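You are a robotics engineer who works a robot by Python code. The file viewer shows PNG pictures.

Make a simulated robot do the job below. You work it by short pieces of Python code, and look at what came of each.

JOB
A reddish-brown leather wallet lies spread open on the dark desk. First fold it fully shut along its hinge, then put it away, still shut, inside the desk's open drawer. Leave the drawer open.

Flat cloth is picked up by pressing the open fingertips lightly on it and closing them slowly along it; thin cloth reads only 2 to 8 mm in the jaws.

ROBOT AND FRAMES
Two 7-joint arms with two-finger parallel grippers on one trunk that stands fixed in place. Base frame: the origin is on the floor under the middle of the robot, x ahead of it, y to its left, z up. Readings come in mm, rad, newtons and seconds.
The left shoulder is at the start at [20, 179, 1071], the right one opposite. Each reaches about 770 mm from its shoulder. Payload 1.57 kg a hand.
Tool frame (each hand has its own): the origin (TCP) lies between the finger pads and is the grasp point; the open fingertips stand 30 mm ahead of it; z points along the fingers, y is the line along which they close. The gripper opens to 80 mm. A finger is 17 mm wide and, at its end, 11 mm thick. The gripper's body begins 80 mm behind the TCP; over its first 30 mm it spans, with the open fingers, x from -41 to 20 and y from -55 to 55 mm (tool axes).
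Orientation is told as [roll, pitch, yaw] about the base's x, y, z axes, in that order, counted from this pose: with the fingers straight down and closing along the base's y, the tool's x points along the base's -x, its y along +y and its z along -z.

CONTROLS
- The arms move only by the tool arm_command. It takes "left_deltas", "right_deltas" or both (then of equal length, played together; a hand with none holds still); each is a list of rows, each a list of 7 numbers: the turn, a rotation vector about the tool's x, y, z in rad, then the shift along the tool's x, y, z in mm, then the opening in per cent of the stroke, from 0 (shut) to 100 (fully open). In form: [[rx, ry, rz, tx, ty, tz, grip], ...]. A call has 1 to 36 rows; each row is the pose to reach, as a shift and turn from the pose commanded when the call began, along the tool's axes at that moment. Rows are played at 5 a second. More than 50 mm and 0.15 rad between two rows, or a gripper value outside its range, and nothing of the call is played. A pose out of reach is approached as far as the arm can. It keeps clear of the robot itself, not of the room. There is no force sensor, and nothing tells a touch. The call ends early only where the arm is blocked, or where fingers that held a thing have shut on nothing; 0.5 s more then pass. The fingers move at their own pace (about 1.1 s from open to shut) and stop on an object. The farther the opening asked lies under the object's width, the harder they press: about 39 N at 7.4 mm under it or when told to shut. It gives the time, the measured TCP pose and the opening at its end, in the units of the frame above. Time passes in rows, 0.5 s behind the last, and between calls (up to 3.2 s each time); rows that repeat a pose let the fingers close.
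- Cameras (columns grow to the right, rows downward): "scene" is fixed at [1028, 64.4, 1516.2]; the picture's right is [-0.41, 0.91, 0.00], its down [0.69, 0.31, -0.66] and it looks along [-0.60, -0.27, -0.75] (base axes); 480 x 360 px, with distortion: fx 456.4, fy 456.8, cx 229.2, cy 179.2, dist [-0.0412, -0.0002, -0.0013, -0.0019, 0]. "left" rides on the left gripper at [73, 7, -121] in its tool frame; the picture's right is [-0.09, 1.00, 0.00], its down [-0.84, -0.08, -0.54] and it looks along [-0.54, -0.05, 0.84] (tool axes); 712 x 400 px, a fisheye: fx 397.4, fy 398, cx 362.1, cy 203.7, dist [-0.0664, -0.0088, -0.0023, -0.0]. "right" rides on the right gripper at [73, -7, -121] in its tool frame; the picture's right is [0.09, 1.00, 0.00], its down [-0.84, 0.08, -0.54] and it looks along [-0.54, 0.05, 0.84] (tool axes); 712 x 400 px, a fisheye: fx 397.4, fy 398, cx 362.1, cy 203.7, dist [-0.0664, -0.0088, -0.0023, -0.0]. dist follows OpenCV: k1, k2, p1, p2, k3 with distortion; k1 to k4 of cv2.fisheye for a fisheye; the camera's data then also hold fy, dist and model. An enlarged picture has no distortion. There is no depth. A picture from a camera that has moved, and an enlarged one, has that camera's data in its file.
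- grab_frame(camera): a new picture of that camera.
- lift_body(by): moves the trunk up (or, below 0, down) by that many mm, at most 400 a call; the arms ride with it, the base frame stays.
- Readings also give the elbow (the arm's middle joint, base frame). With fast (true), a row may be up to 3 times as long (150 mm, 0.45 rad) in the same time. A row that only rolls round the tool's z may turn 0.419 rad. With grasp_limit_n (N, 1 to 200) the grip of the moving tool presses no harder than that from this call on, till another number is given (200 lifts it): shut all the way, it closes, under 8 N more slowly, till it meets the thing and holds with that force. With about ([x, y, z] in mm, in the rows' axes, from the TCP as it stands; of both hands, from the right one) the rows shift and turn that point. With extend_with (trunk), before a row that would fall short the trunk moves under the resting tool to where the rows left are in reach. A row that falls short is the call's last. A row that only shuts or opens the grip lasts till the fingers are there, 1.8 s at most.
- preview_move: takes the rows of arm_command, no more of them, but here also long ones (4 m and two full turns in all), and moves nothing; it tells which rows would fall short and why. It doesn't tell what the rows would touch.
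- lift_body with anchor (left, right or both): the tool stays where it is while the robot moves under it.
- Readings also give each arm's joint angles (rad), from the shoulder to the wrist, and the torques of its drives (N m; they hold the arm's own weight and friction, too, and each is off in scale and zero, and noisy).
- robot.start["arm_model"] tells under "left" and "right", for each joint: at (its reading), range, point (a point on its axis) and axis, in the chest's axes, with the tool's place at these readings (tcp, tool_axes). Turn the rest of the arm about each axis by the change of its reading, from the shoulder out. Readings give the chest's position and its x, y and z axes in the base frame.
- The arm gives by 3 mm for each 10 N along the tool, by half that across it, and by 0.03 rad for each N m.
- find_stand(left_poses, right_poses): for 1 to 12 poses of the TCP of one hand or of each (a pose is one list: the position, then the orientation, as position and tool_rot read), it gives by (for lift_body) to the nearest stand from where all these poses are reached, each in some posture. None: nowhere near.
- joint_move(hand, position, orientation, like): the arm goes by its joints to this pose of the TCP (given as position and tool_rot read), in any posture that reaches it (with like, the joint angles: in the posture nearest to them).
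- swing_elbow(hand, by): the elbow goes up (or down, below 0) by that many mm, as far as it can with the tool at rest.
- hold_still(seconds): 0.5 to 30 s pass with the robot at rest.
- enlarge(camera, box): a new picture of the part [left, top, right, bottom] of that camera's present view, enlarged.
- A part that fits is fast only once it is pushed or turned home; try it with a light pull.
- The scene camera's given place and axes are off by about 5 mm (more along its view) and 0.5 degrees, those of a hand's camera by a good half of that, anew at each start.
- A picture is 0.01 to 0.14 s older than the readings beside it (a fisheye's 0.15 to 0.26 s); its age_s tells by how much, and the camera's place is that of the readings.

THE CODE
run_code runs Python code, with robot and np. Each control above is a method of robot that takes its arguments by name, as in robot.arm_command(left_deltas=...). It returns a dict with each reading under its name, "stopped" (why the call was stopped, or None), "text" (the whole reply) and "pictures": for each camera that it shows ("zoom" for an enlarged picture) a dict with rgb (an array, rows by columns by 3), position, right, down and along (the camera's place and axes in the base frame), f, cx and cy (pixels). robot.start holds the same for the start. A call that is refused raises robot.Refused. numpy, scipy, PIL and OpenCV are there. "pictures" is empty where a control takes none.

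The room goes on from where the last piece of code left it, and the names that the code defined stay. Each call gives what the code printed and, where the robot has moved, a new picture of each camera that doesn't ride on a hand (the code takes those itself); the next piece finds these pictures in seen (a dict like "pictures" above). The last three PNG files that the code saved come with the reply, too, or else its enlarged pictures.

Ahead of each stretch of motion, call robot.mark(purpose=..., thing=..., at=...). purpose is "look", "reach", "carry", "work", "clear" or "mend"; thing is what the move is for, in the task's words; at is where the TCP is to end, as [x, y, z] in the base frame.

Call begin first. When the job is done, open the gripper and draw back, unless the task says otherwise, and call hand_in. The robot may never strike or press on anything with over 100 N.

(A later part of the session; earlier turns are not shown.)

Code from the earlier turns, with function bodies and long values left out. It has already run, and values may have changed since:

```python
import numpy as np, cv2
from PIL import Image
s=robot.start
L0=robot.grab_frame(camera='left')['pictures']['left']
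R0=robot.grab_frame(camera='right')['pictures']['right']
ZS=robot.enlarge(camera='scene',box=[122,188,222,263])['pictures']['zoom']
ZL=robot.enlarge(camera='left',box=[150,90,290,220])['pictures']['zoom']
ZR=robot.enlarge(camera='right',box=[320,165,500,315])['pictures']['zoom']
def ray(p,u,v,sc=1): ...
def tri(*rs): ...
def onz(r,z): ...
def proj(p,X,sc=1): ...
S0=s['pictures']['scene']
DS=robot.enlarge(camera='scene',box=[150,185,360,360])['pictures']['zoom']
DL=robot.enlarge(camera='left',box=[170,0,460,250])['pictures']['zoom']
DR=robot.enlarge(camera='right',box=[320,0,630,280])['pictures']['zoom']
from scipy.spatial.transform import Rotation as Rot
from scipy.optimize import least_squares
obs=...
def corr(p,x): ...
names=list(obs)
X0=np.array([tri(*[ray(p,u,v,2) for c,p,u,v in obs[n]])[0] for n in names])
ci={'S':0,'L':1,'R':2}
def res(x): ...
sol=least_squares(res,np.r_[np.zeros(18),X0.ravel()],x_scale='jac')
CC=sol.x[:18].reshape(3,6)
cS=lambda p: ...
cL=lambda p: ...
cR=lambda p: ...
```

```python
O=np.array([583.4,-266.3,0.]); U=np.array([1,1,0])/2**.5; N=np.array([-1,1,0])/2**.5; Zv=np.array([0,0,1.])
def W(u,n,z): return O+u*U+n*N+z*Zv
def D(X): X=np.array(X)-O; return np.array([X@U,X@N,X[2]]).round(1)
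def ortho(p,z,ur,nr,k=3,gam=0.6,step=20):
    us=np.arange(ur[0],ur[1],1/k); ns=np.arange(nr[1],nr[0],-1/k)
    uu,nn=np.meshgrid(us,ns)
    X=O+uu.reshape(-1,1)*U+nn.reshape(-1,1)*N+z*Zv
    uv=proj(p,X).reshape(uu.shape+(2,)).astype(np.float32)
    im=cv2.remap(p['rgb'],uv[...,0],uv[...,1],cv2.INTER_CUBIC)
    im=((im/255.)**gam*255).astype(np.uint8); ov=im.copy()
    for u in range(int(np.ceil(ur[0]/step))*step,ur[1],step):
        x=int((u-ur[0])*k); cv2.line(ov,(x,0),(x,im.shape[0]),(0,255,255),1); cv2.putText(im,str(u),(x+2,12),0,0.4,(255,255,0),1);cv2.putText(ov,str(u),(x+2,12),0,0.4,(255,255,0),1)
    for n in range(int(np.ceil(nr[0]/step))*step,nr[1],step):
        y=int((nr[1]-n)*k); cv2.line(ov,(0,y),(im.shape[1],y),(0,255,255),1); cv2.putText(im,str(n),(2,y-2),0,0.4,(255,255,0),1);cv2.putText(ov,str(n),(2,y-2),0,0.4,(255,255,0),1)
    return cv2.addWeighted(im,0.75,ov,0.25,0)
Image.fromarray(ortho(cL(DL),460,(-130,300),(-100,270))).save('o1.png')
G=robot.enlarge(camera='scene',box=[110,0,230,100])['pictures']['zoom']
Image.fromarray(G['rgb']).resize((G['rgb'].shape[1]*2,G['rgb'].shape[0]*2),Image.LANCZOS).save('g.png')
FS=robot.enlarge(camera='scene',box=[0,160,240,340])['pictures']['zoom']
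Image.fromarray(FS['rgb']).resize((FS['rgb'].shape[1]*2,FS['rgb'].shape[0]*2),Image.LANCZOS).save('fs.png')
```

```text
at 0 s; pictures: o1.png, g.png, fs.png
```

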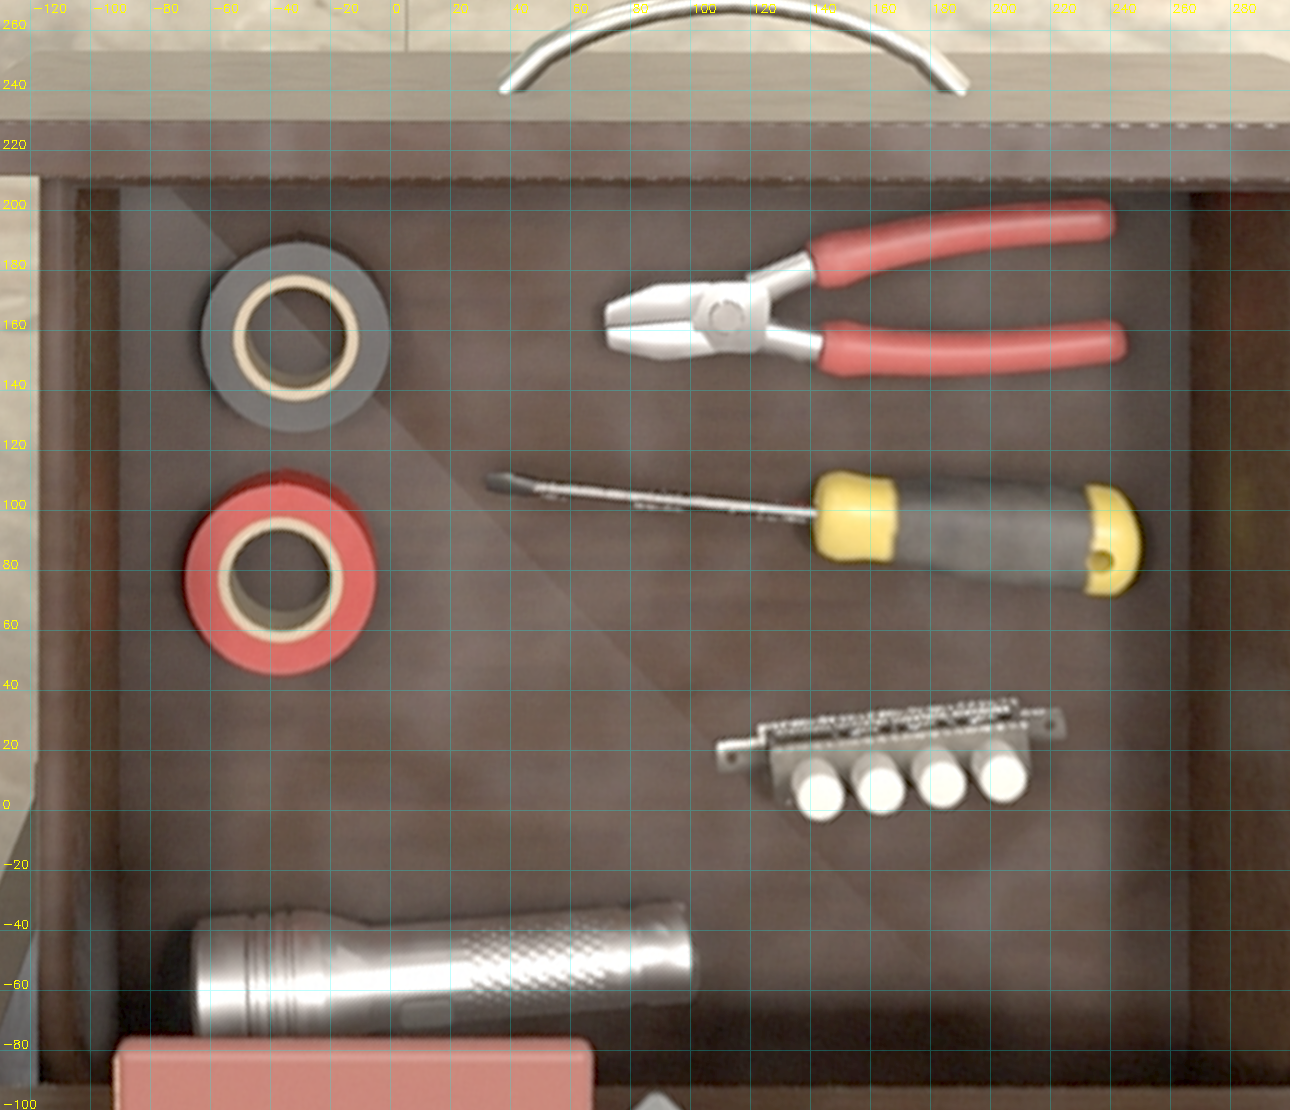

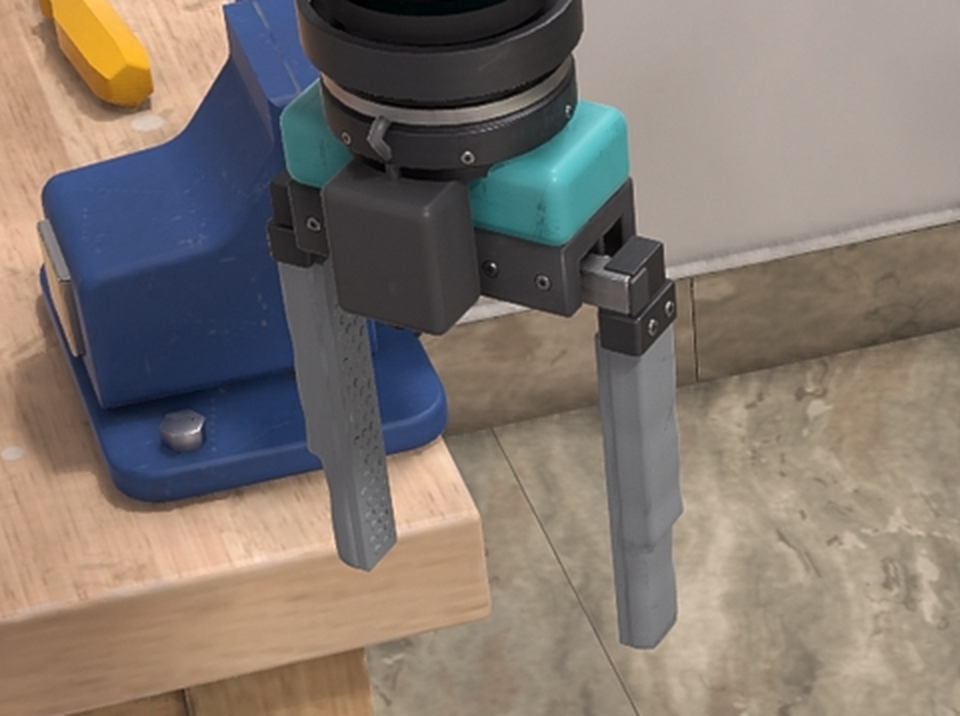

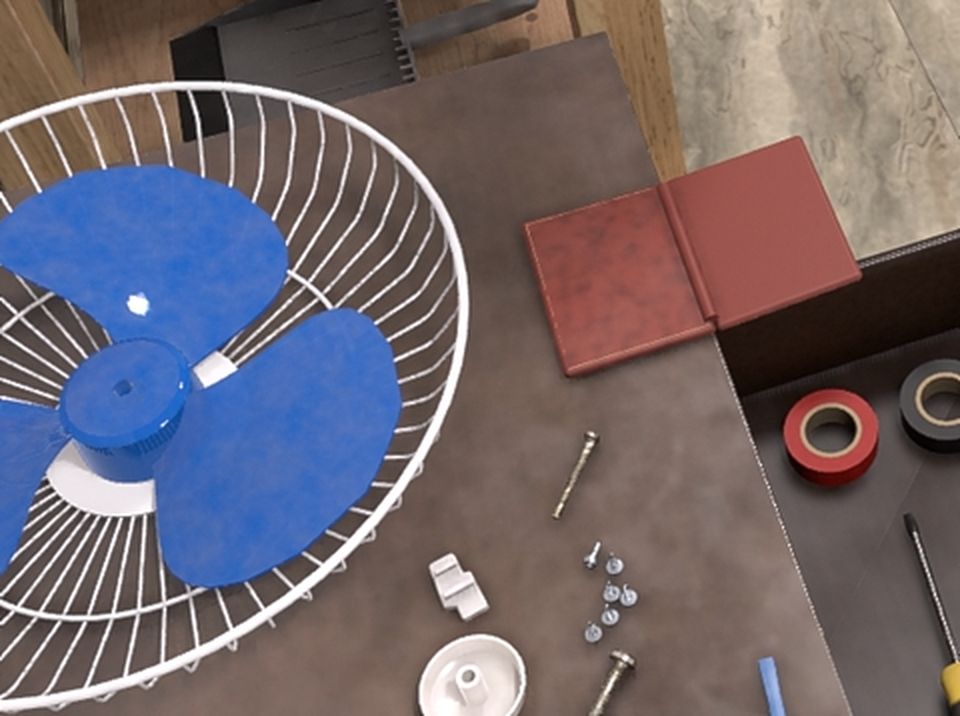

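```python
# fan rim circle fit
rs=[ray(cS(FS),u,v,2) for u,v in[(0,128),(100,94),(200,86),(300,101),(400,155),(450,230),(463,300),(445,400),(400,490),(300,593),(200,653),(100,689),(0,706)]]
rs+=[ray(cL(ZL),u,v,2) for u,v in[(0,1262),(200,1333),(370,1415)]]+[ray(cR(ZR),u,v,2) for u,v in[(0,1277),(120,1342),(230,1415)]]
def rf(x): return [np.linalg.norm((o+d*(x[2]-o[2])/d[2])[:2]-x[:2])-x[3] for o,d in rs]
f=least_squares(rf,[800,-400,830,180]);print('fan',D(f.x[:3]),f.x[3],np.round(f.fun,1))
for z in(800,850,900): print('bench corner',onz(ray(cS(S0),169,72),z))
AM=s['arm_model']
def fk(q,hand='right',chest=np.array([0,0.,1071.])):
    m=AM[hand];R=np.eye(3);t=np.zeros(3);pts=[]
    for i in range(7):
        p=np.array(m['point'][i]);a=np.array(m['axis'][i]);a=a/np.linalg.norm(a)
        pts.append(R@p+t+chest)
        Ri=Rot.from_rotvec(a*(q[i]-m['at'][i])).as_matrix()
        t=t+R@(p-Ri@p);R=R@Ri
    return R@np.array(m['tcp'])+t+chest,R@np.array(m['tool_axes']).T,pts
def ik(P,R,q0,hand='right',cz=1071.,w=1.0):
    lo,hi=np.array(AM[hand]['range']).T
    def r(q):
        p,Rq,_=fk(q,hand,np.array([0,0,cz]))
        return np.r_[p-P,300*Rot.from_matrix(Rq@R.T).as_rotvec(),w*(q-q0)]
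    o=least_squares(r,np.clip(q0,lo+1e-3,hi-1e-3),bounds=(lo,hi))
    return o.x,np.linalg.norm(o.fun[:6])
R00=np.diag([-1.,1,-1])
def rpy2R(r): return Rot.from_euler('xyz',r).as_matrix()@R00
def R2rpy(R): return Rot.from_matrix(R@R00.T).as_euler('xyz')
def TR(pitch,sg=1,yaw=0):
    p=np.radians(pitch); z=-N*np.cos(p)-Zv*np.sin(p); x=sg*U; y=np.cross(z,x)
    return Rot.from_rotvec(Zv*np.radians(yaw)).as_matrix()@np.stack([x,y,z],1)
for sg in(1,-1):
    q=np.array(s['right_joint angles']);P=np.array(s['right_position']);R=rpy2R(s['right_tool_rot'])
    print('sg',sg)
    for nm,tip,pi,yw,cz in[('pre',W(0,110,790),30,0,1071),('under',W(0,62,730),20,0,1071),('90',W(0,10,812),30,0,1071),('shut',W(0,-55,772),55,0,1071),('hook',W(0,-98,760),55,0,1071),('pull',W(0,-65,760),55,0,1071),('prepinch',W(0,50,757),0,0,1071),('pinch',W(0,4,757),0,0,1071),('out',W(20,90,700),30,10,1071),('place',W(50,20,492),45,20,947)]:
        R1=TR(pi,sg,yw);P1=tip-30*R1[:,2]
        rv=Rot.from_matrix(R1@R.T).as_rotvec()
        for a in np.linspace(0,1,9)[1:]:
            q,e=ik(P+(P1-P)*a,Rot.from_rotvec(rv*a).as_matrix()@R,q,cz=cz)
        P,R=P1,R1
        print(nm,round(np.degrees(np.linalg.norm(rv))),q.round(2),round(e,1),fk(q,chest=np.array([0,0,cz]))[2][3].round(),fk(q,chest=np.array([0,0,cz]))[2][5].round())
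```

```text
fan [   3.9 -271.4  817.3] 162.20275947471967 [-0.2  1.2 -0.5 -0.7  0.3 -0.  -0.3 -0.6  0.7  0.7 -0.1 -0.6 -0.1 -0.4
 -0.8  0.1  0.3  0.2  0.8]
bench corner [ 184.3 -489.4  800. ]
bench corner [ 243.2 -450.8  850. ]
bench corner [ 302.2 -412.3  900. ]
sg 1
pre 141 [ 0.64  0.34 -0.95  1.77 -0.37 -1.9   3.  ] 0.0 [ 203. -256.  856.] [359. -42. 910.]
under 10 [ 0.41  0.18 -0.67  1.44 -0.82 -1.46  3.  ] 0.0 [ 155. -213.  814.] [380. -63. 812.]
90 10 [ 0.59  0.22 -0.49  1.56 -0.51 -1.57  2.66] 0.0 [ 201. -230.  847.] [ 429. -112.  932.]
shut 25 [ 0.9   0.2  -0.27  1.03 -0.12 -1.48  2.43] 0.0 [ 261. -231.  914.] [ 525. -208.  969.]
hook 0 [ 1.07  0.19 -0.27  0.62 -0.11 -1.24  2.41] 0.0 [ 285. -228.  957.] [ 555. -238.  957.]
pull 0 [ 0.92  0.2  -0.27  0.93 -0.12 -1.41  2.43] 0.0 [ 265. -230.  919.] [ 532. -215.  957.]
prepinch 55 [ 0.22 -0.15 -0.2   1.38 -1.57 -1.    3.  ] 26.1 [ 109. -129.  797.] [372. -67. 784.]
pinch 0 [ 0.31 -0.15 -0.08  1.29 -1.57 -0.89  3.  ] 29.6 [ 134. -134.  805.] [ 401. -100.  787.]
out 32 [ 0.17 -0.36  0.01  1.55 -1.05 -0.89  2.38] 0.0 [ 94. -77. 807.] [364. -69. 820.]
place 18 [ 0.51 -0.17  0.18  1.01 -0.61 -0.78  2.12] 0.0 [ 185. -136.  709.] [ 451. -145.  662.]
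sg -1
pre 74 [ 1.29  0.47 -1.78  1.77  0.38 -1.9   0.55] 0.0 [ 280. -287.  991.] [359. -42. 910.]
under 10 [ 1.18  0.39 -1.92  1.44  0.17 -1.73  0.64] 0.0 [ 274. -267.  955.] [380. -63. 812.]
90 10 [ 1.39  0.58 -1.78  1.56  0.41 -1.62  0.39] 0.0 [ 273. -316. 1018.] [ 429. -112.  932.]
shut 25 [ 1.39  0.55 -1.6   1.02  0.88 -1.24 -0.13] 0.0 [ 279. -306. 1022.] [ 525. -208.  969.]
hook 0 [ 1.36  0.41 -1.57  0.62  0.95 -1.08 -0.36] 0.0 [ 293. -268. 1013.] [ 555. -238.  957.]
pull 0 [ 1.36  0.51 -1.6   0.93  0.89 -1.19 -0.17] 0.0 [ 282. -298. 1015.] [ 532. -215.  957.]
prepinch 55 [ 1.1   0.29 -2.01  1.23 -0.09 -1.85  0.7 ] 0.0 [ 269. -239.  929.] [378. -61. 757.]
pinch 0 [ 1.11  0.31 -2.01  1.09 -0.08 -1.7   0.7 ] 0.0 [ 270. -243.  933.] [411. -94. 757.]
out 32 [ 1.16  0.46 -1.89  1.55  0.19 -1.57  0.56] 0.0 [ 267. -284.  954.] [364. -69. 820.]
place 18 [ 1.11  0.4  -1.84  1.01  0.42 -0.88  0.21] 0.0 [ 266. -268.  816.] [ 451. -145.  662.]
at 0 s; pictures: none, as the robot has not moved
```

```python
from scipy.interpolate import CubicSpline, PchipInterpolator
cmd={'P':np.array(s['right_position'],float),'R':rpy2R(s['right_tool_rot'])}
def rows_of(poses):
    P0,R0_=cmd['P'],cmd['R']
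    return [list(map(float,np.r_[Rot.from_matrix(R0_.T@R).as_rotvec(),R0_.T@(P-P0),g])) for P,R,g in poses]
def steps(poses):
    P,R=cmd['P'],cmd['R'];o=[]
    for P1,R1,g in poses:
        o.append((round(float(np.linalg.norm(P1-P)),1),round(float(Rot.from_matrix(R.T@R1).magnitude()),3)));P,R=P1,R1
    return o
def report(r):
    R=rpy2R(r['right_tool_rot']);P=np.array(r['right_position'])
    print('stopped',r['stopped'],'t',r['clock'],'TCP',D(P),'tip',D(P+30*R[:,2]),'err',(D(P)-D(cmd['P'])).round(1),'roterr',Rot.from_matrix(cmd['R'].T@R).as_rotvec().round(3),'gap',r['right_finger_gap'])
    print('q',r['right_joint angles'],'tau',r['right_joint torques'],'elbow',r['right_elbow'],'chest',r['chest position'])
def go(poses,**k):
    global last
    r=robot.arm_command(right_deltas=rows_of(poses),**k)
    cmd['P'],cmd['R']=poses[-1][0].copy(),poses[-1][1].copy()
    report(r);last=r
    if r['stopped']: print(r['text'])
    return r
def tippose(u,n,z,p,g,yaw=0):
    R=TR(p,-1,yaw);return (W(u,n,z)-30*R[:,2],R,g)
def ease(n):
    t=np.linspace(0,1,n+1)[1:];return 0.35*t+0.65*(3*t**2-2*t**3)
def spline(pts,n):
    pts=np.array(pts,float);d=np.r_[0,np.cumsum(np.linalg.norm(np.diff(pts[:,:3],axis=0),axis=1)**0.75)];d/=d[-1]
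    return PchipInterpolator(d,pts)(ease(n))
def save(p,n,k=2,gam=1):
    im=Image.fromarray(p['rgb']);a=np.array(im.resize((int(im.width*k),int(im.height*k)),Image.LANCZOS))/255.
    Image.fromarray((a**gam*255).astype(np.uint8)).save(n+'.png')
t0=D(cmd['P']+30*cmd['R'][:,2])
nrow=18
tp=spline([t0,(-70,112,815),(-4,104,735),(0,68,722)],nrow)
R1=TR(20,-1);rv=Rot.from_matrix(R1@cmd['R'].T).as_rotvec()
fr=np.r_[ease(15),1,1,1]
app=[]
for t,a in zip(tp,fr):
    R=Rot.from_rotvec(rv*a).as_matrix()@cmd['R'];app.append((W(*t)-30*R[:,2],R,float(max(0,100*(1-a*1.2)))))
print(tp.round());print(steps(app))
print(robot.preview_move(right_deltas=rows_of(app))['text'])
```

```text
[[-194.   85.  939.]
 [-184.   89.  929.]
 [-172.   93.  918.]
 [-157.   97.  904.]
 [-141.  102.  889.]
 [-124.  106.  872.]
 [-107.  109.  855.]
 [ -90.  111.  837.]
 [ -73.  112.  818.]
 [ -56.  112.  799.]
 [ -38.  111.  779.]
 [ -21.  109.  760.]
 [ -10.  107.  745.]
 [  -4.  104.  735.]
 [  -2.   97.  730.]
 [  -1.   86.  725.]
 [  -0.   76.  723.]
 [   0.   68.  722.]]
[(10.9, 0.045), (15.3, 0.066), (19.0, 0.084), (22.0, 0.099), (24.2, 0.111), (25.7, 0.119), (26.5, 0.124), (26.8, 0.126), (26.5, 0.124), (27.3, 0.119), (28.7, 0.111), (25.9, 0.099), (20.0, 0.084), (12.5, 0.066), (9.5, 0.045), (12.0, 0.0), (10.9, 0.0), (7.7, 0.0)]
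every row is in reach
at 0 s; pictures: scene
```

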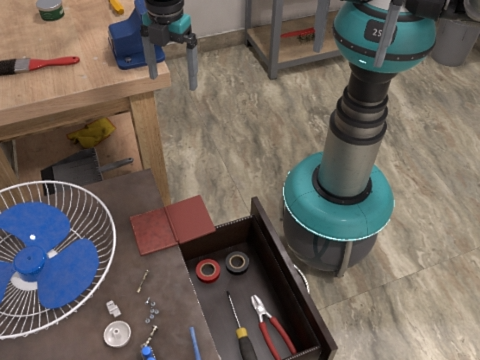

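```python
robot.mark(purpose='reach',thing="wallet's overhanging half",at=[float(v) for v in app[-1][0]])
r=go(app)
H1=robot.grab_frame(camera='right')['pictures']['right'];save(H1,'h1',2,0.8)
Z1=robot.enlarge(camera='scene',box=[110,150,270,270])['pictures']['zoom'];save(Z1,'z1')
```

```text
stopped None t 4.0 TCP [-7.000e-01  9.670e+01  7.344e+02] tip [-5.00e-01  6.86e+01  7.24e+02] err [-0.7  0.5  2.1] roterr [-0.004 -0.007 -0.001] gap 0.2
q [1.269, 0.34, -2.1, 1.442, 0.311, -1.709, 0.77] tau [11.29, 1.37, 3.62, -0.12, -0.62, -0.57, -0.08] elbow [284.1, -251.3, 976.0] chest [-0.1, 0.2, 1072.1]
at 4 s; pictures: scene, h1.png, z1.png
```

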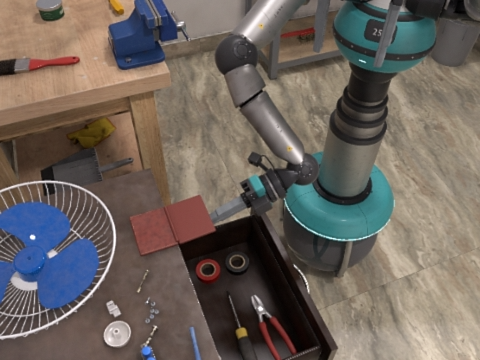

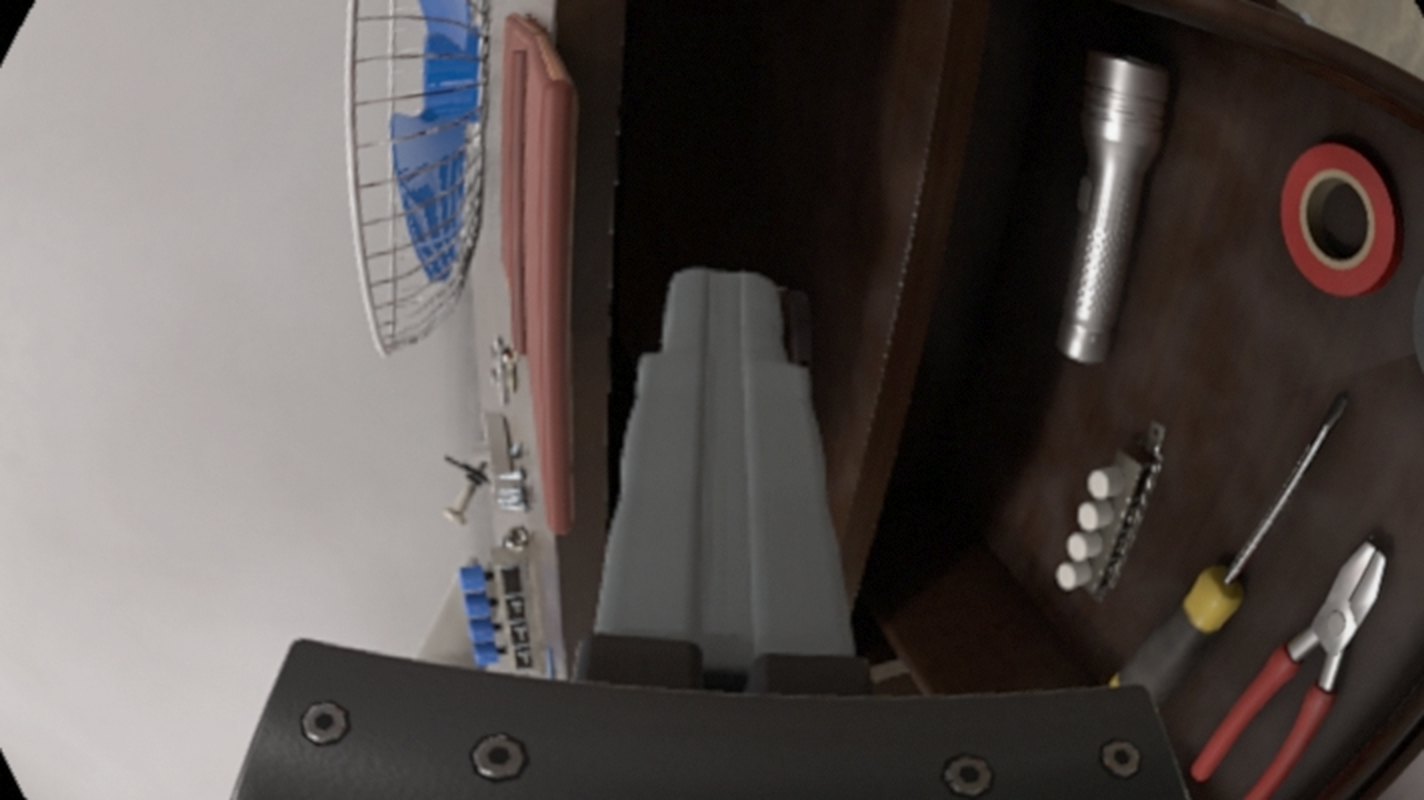

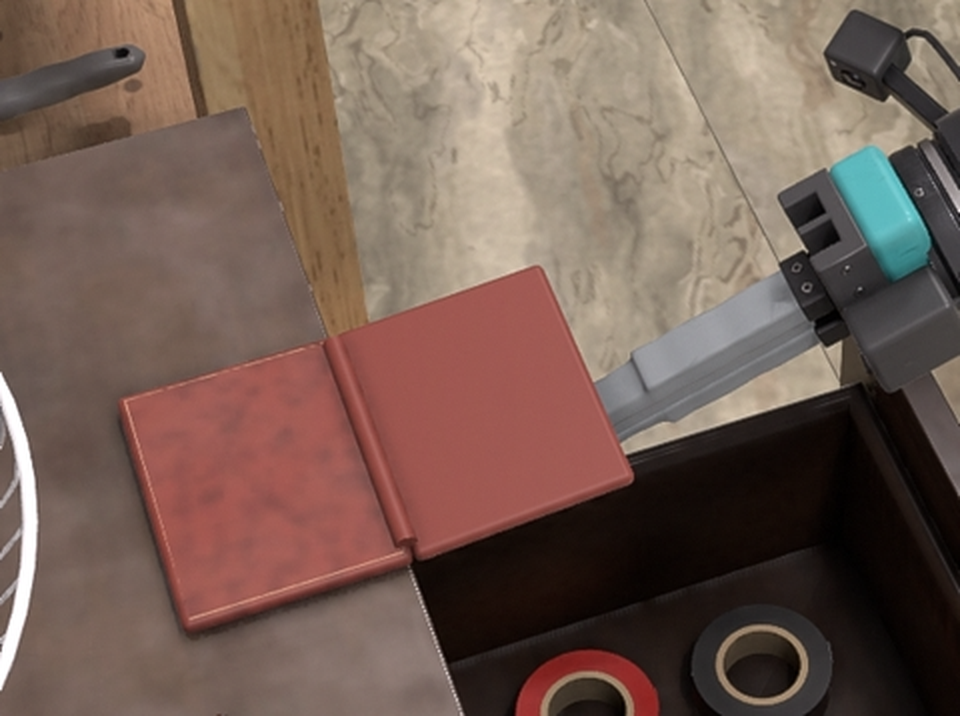

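```python
def axes(p): return np.stack([p['right'],p['down'],p['along']],1)
xc=np.r_[axes(R0).T@CC[2,:3],axes(R0).T@CC[2,3:]]
def cH(p): A=axes(p);return corr(p,np.r_[A@xc[:3],A@xc[3:]])
def draw(p,lines,name,k=2,gam=0.8):
    im=Image.fromarray(p['rgb']);a=np.array(im.resize((int(im.width*k),int(im.height*k)),Image.LANCZOS))/255.;a=(a**gam*255).astype(np.uint8).copy()
    for pts,col in lines:
        for A,B in zip(pts[:-1],pts[1:]):
            X=np.array([W(*(np.array(A)*(1-t)+np.array(B)*t)) for t in np.linspace(0,1,12)])
            cv2.polylines(a,[(proj(p,X,k)*16).astype(np.int32)],False,col,1,cv2.LINE_AA,4)
    Image.fromarray(a).save(name+'.png')
HZ=robot.enlarge(camera='right',box=[170,0,450,280])['pictures']['zoom']
ls=[([(-50,-78,757),(50,-78,757),(50,0,757.5),(50,78,760),(-50,78,760),(-50,0,757.5),(-50,-78,757)],(0,255,0)),([(-50,78,753),(50,78,753)],(0,255,255)),([(-100,-1,750),(150,-1,750)],(255,255,0))]
draw(cH(HZ),ls,'a');draw(HZ,ls,'b')
```

```text
at 4 s; pictures: a.png, b.png
```

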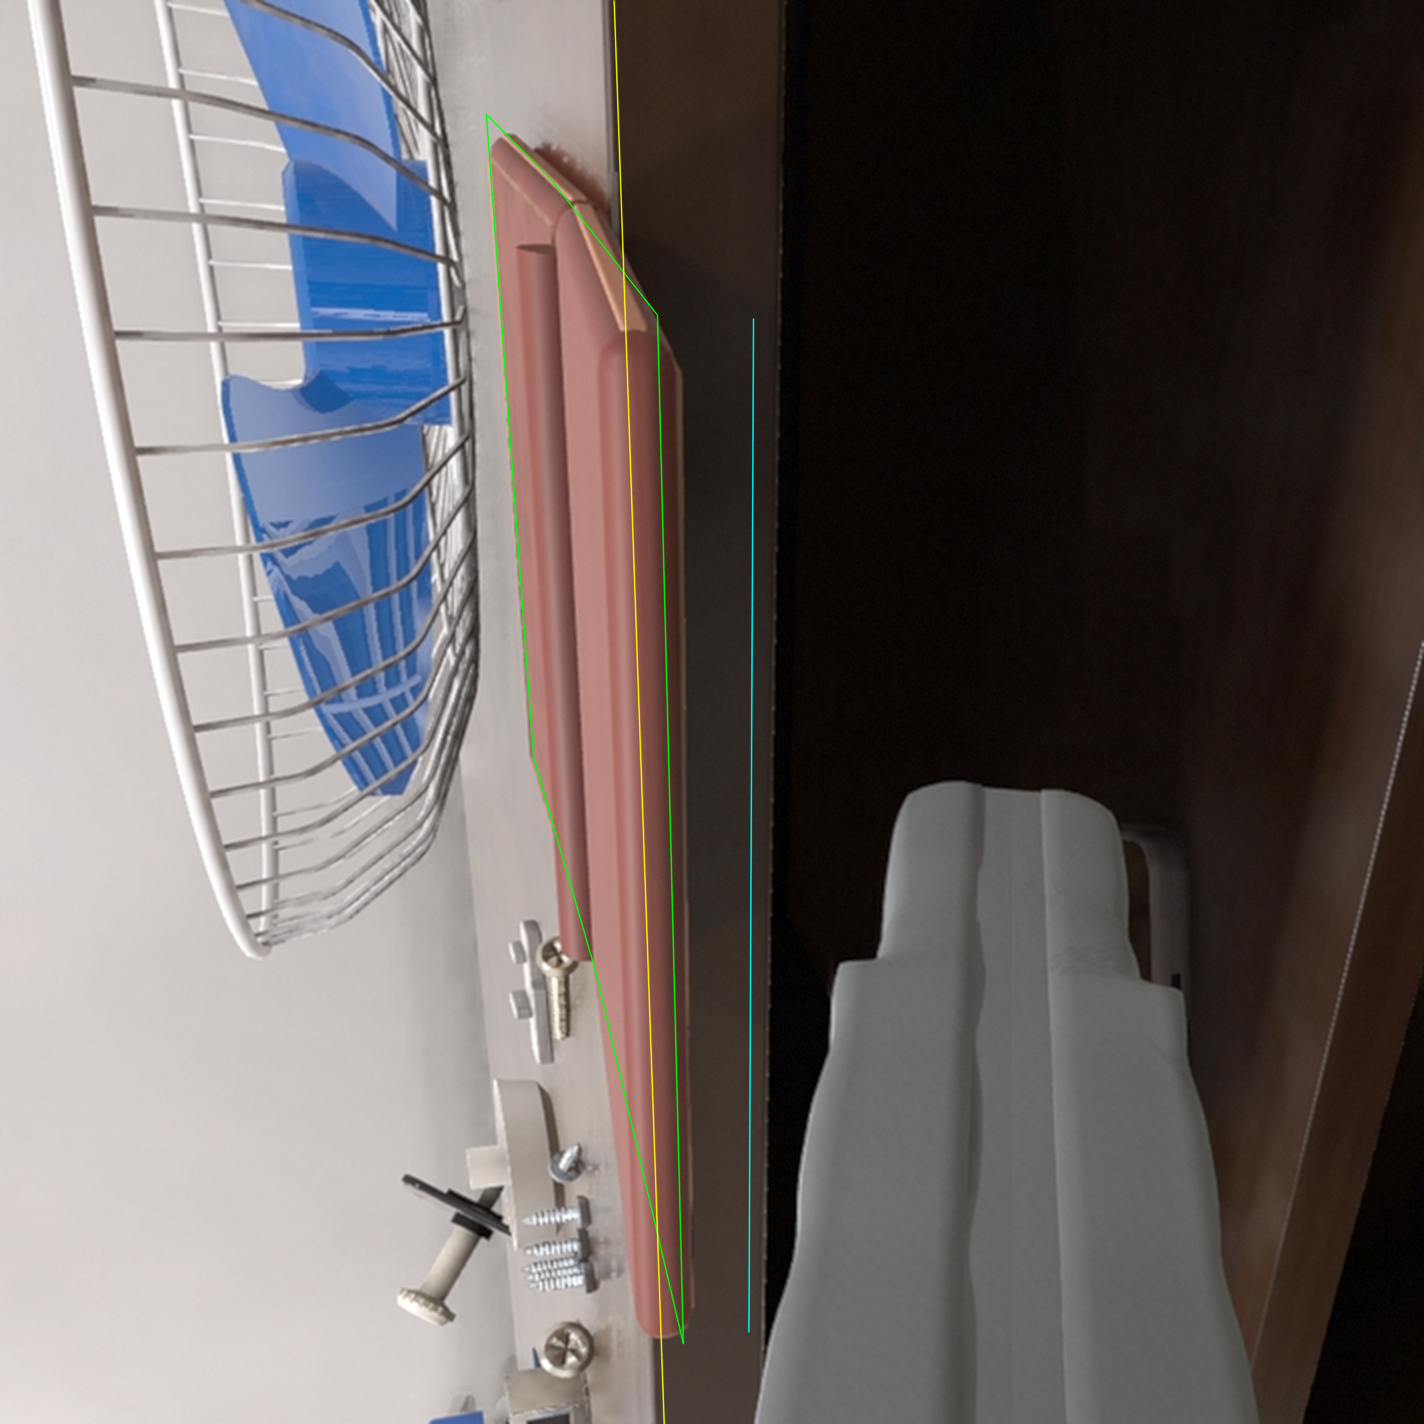

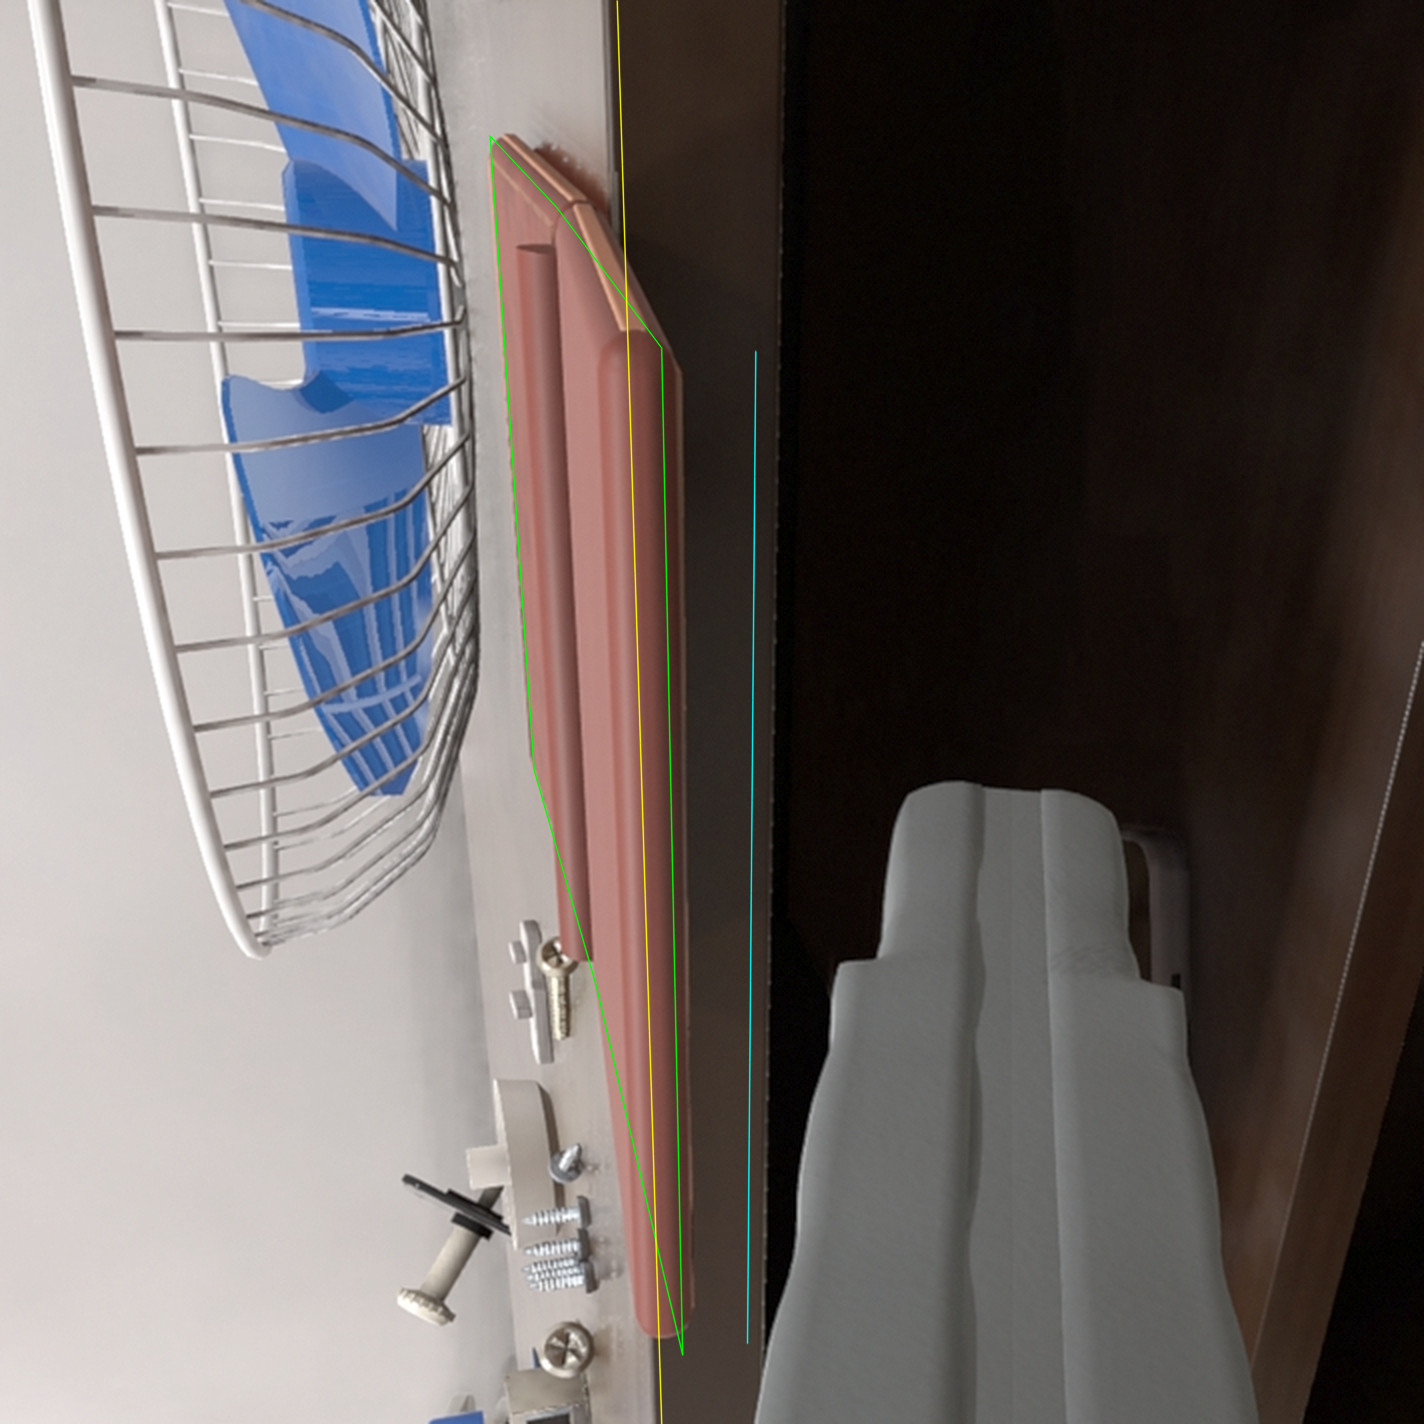

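```python
Hn=np.array([0.,757.7])
def pitch_at(ph): return float(np.interp(ph,[0,50,180],[20,22,55]))
def foldT(ph,r=63,p=None):
    p=pitch_at(ph) if p is None else p
    a=np.radians(ph);b=np.radians(p)
    er=np.array([np.cos(a),np.sin(a)]);et=np.array([-np.sin(a),np.cos(a)]);w=np.array([-np.sin(b),np.cos(b)])
    if w@et>=0: T=Hn+r*er-7*et-9*w
    else: T=Hn+(r-18)*er-7*et+9*w
    return T,p
def foldpose(ph,**k):
    T,p=foldT(ph,**k);return tippose(0,T[0],T[1],p,0)
f1=[tippose(0,67.5,729,20,0),tippose(0,67,738,20,0)]+[foldpose(a) for a in(4,10,17,24,31,38,45,50)]
print([foldT(a)[0].round() for a in(4,10,17,24,31,38,45,50,90,130,180)],steps(f1))
robot.mark(purpose='work',thing='wallet: fold it shut along its hinge',at=[float(v) for v in f1[-1][0]])
r=go(f1)
H2=robot.grab_frame(camera='right')['pictures']['right'];save(H2,'h1',2,0.8)
Z2=robot.enlarge(camera='scene',box=[110,150,270,270])['pictures']['zoom'];save(Z2,'z1')
```

```text
[array([ 66., 747.]), array([ 66., 753.]), array([ 65., 761.]), array([ 64., 769.]), array([ 61., 776.]), array([ 57., 783.]), array([ 53., 789.]), array([ 49., 793.]), array([ 12., 813.]), array([-29., 804.]), array([-52., 770.])] [(7.0, 0.0), (9.0, 0.0), (8.8, 0.003), (6.8, 0.004), (7.9, 0.005), (7.9, 0.005), (7.9, 0.005), (7.9, 0.005), (7.9, 0.005), (5.6, 0.003)]
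stopped None t 6.5 TCP [7.000e-01 7.690e+01 8.034e+02] tip [7.000e-01 4.910e+01 7.921e+02] err [ 0.7 -0.1 -1. ] roterr [-0.002 -0.001  0.003] gap 0.2
q [1.436, 0.447, -2.049, 1.611, 0.401, -1.733, 0.667] tau [11.19, 0.82, 4.1, -0.35, -0.66, -0.62, -0.06] elbow [289.0, -281.6, 1021.2] chest [-0.1, 0.2, 1071.7]
at 6 s; pictures: scene, h1.png, z1.png
```

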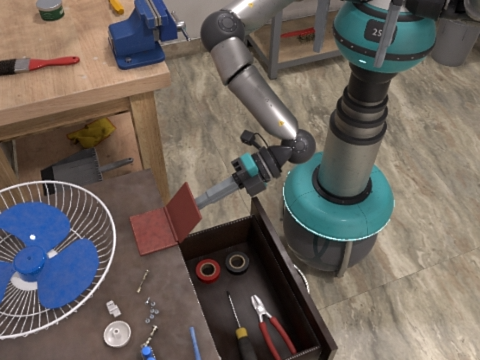

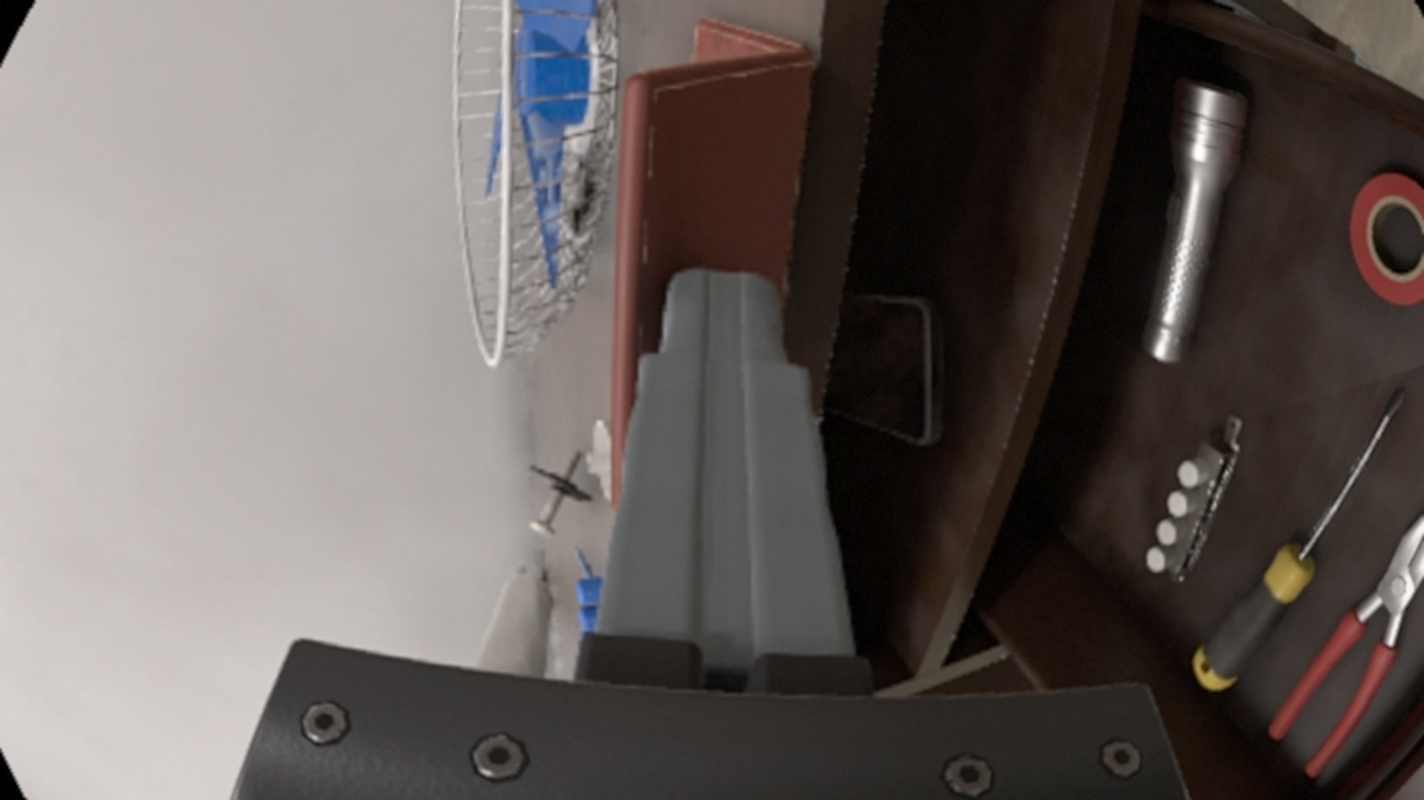

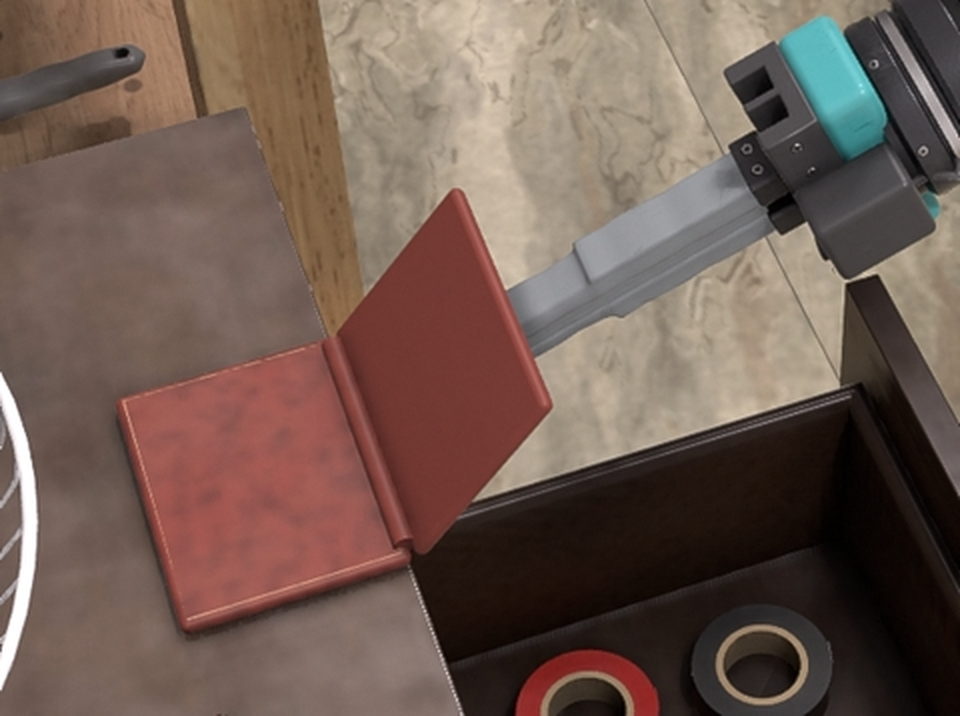

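```python
f2=[foldpose(50+a*123) for a in ease(16)]
print(steps(f2))
pv=robot.preview_move(right_deltas=rows_of(f2))['text'];print(pv)
assert 'every row' in pv
robot.mark(purpose='work',thing='wallet: fold it shut along its hinge',at=[float(v) for v in f2[-1][0]])
r=go(f2)
H3=robot.grab_frame(camera='right')['pictures']['right'];save(H3,'h1',2,0.8)
Z3=robot.enlarge(camera='scene',box=[115,190,205,260])['pictures']['zoom'];save(Z3,'z1')
```

```text
[(4.4, 0.016), (6.3, 0.023), (8.0, 0.029), (9.3, 0.035), (10.3, 0.039), (11.0, 0.042), (11.4, 0.044), (11.5, 0.045), (11.3, 0.045), (10.9, 0.044), (8.5, 0.042), (7.4, 0.039), (6.5, 0.035), (5.4, 0.029), (4.2, 0.023), (2.9, 0.016)]
every row is in reach
stopped None t 10.2 TCP [  1.3 -32.7 799.5] tip [  1.3 -50.7 775.4] err [1.3 0.4 0. ] roterr [-0.002  0.001  0.001] gap 0.2
q [1.477, 0.546, -1.792, 1.08, 0.96, -1.201, -0.03] tau [12.58, 0.98, 3.77, -0.53, -0.58, 0.05, -0.02] elbow [281.2, -305.6, 1038.4] chest [-0.1, 0.2, 1071.7]
at 10 s; pictures: scene, h1.png, z1.png
```

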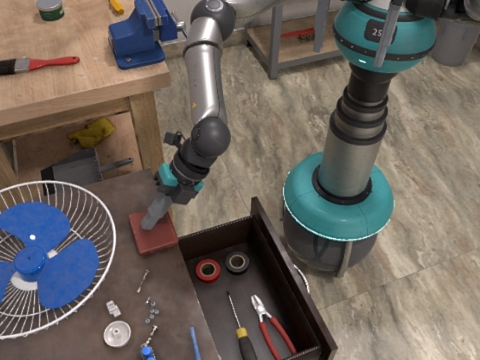

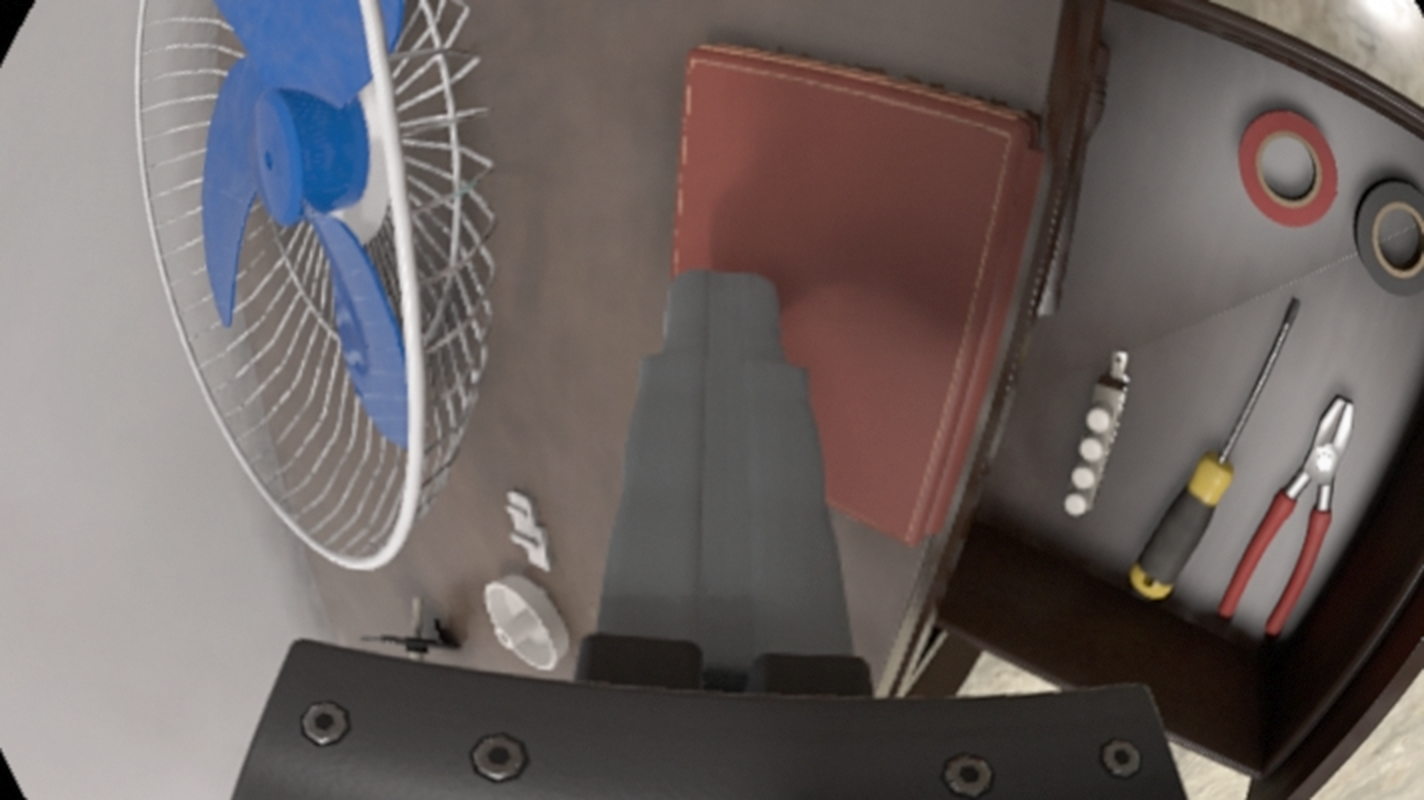

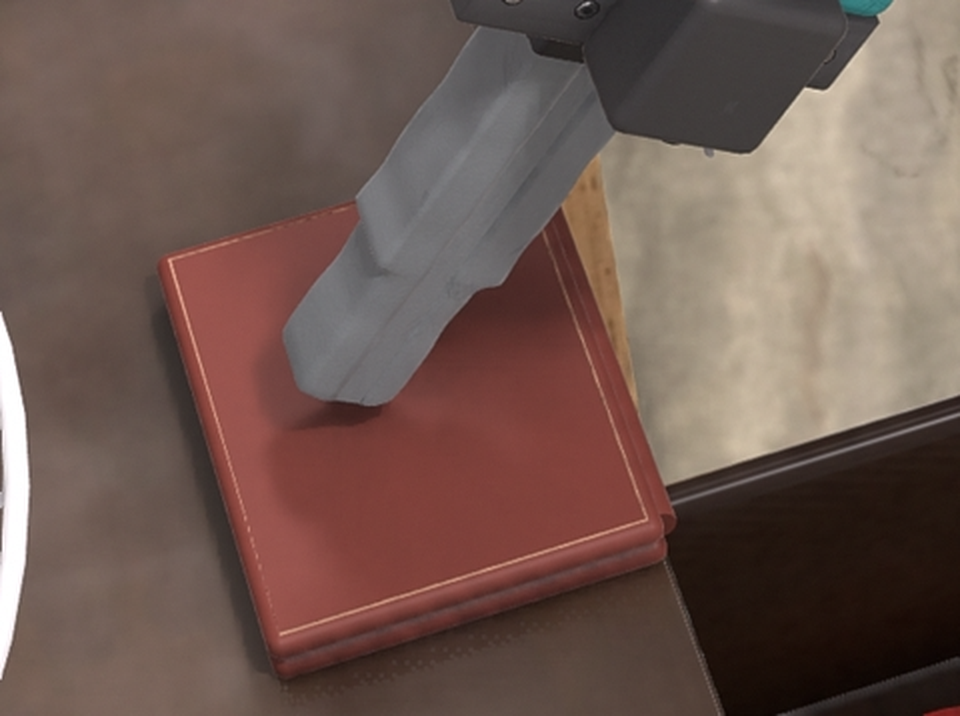

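```python
HZ3=robot.enlarge(camera='right',box=[290,5,560,285])['pictures']['zoom'];save(HZ3,'h1',2,0.8)
```

```text
at 10 s; pictures: h1.png
```

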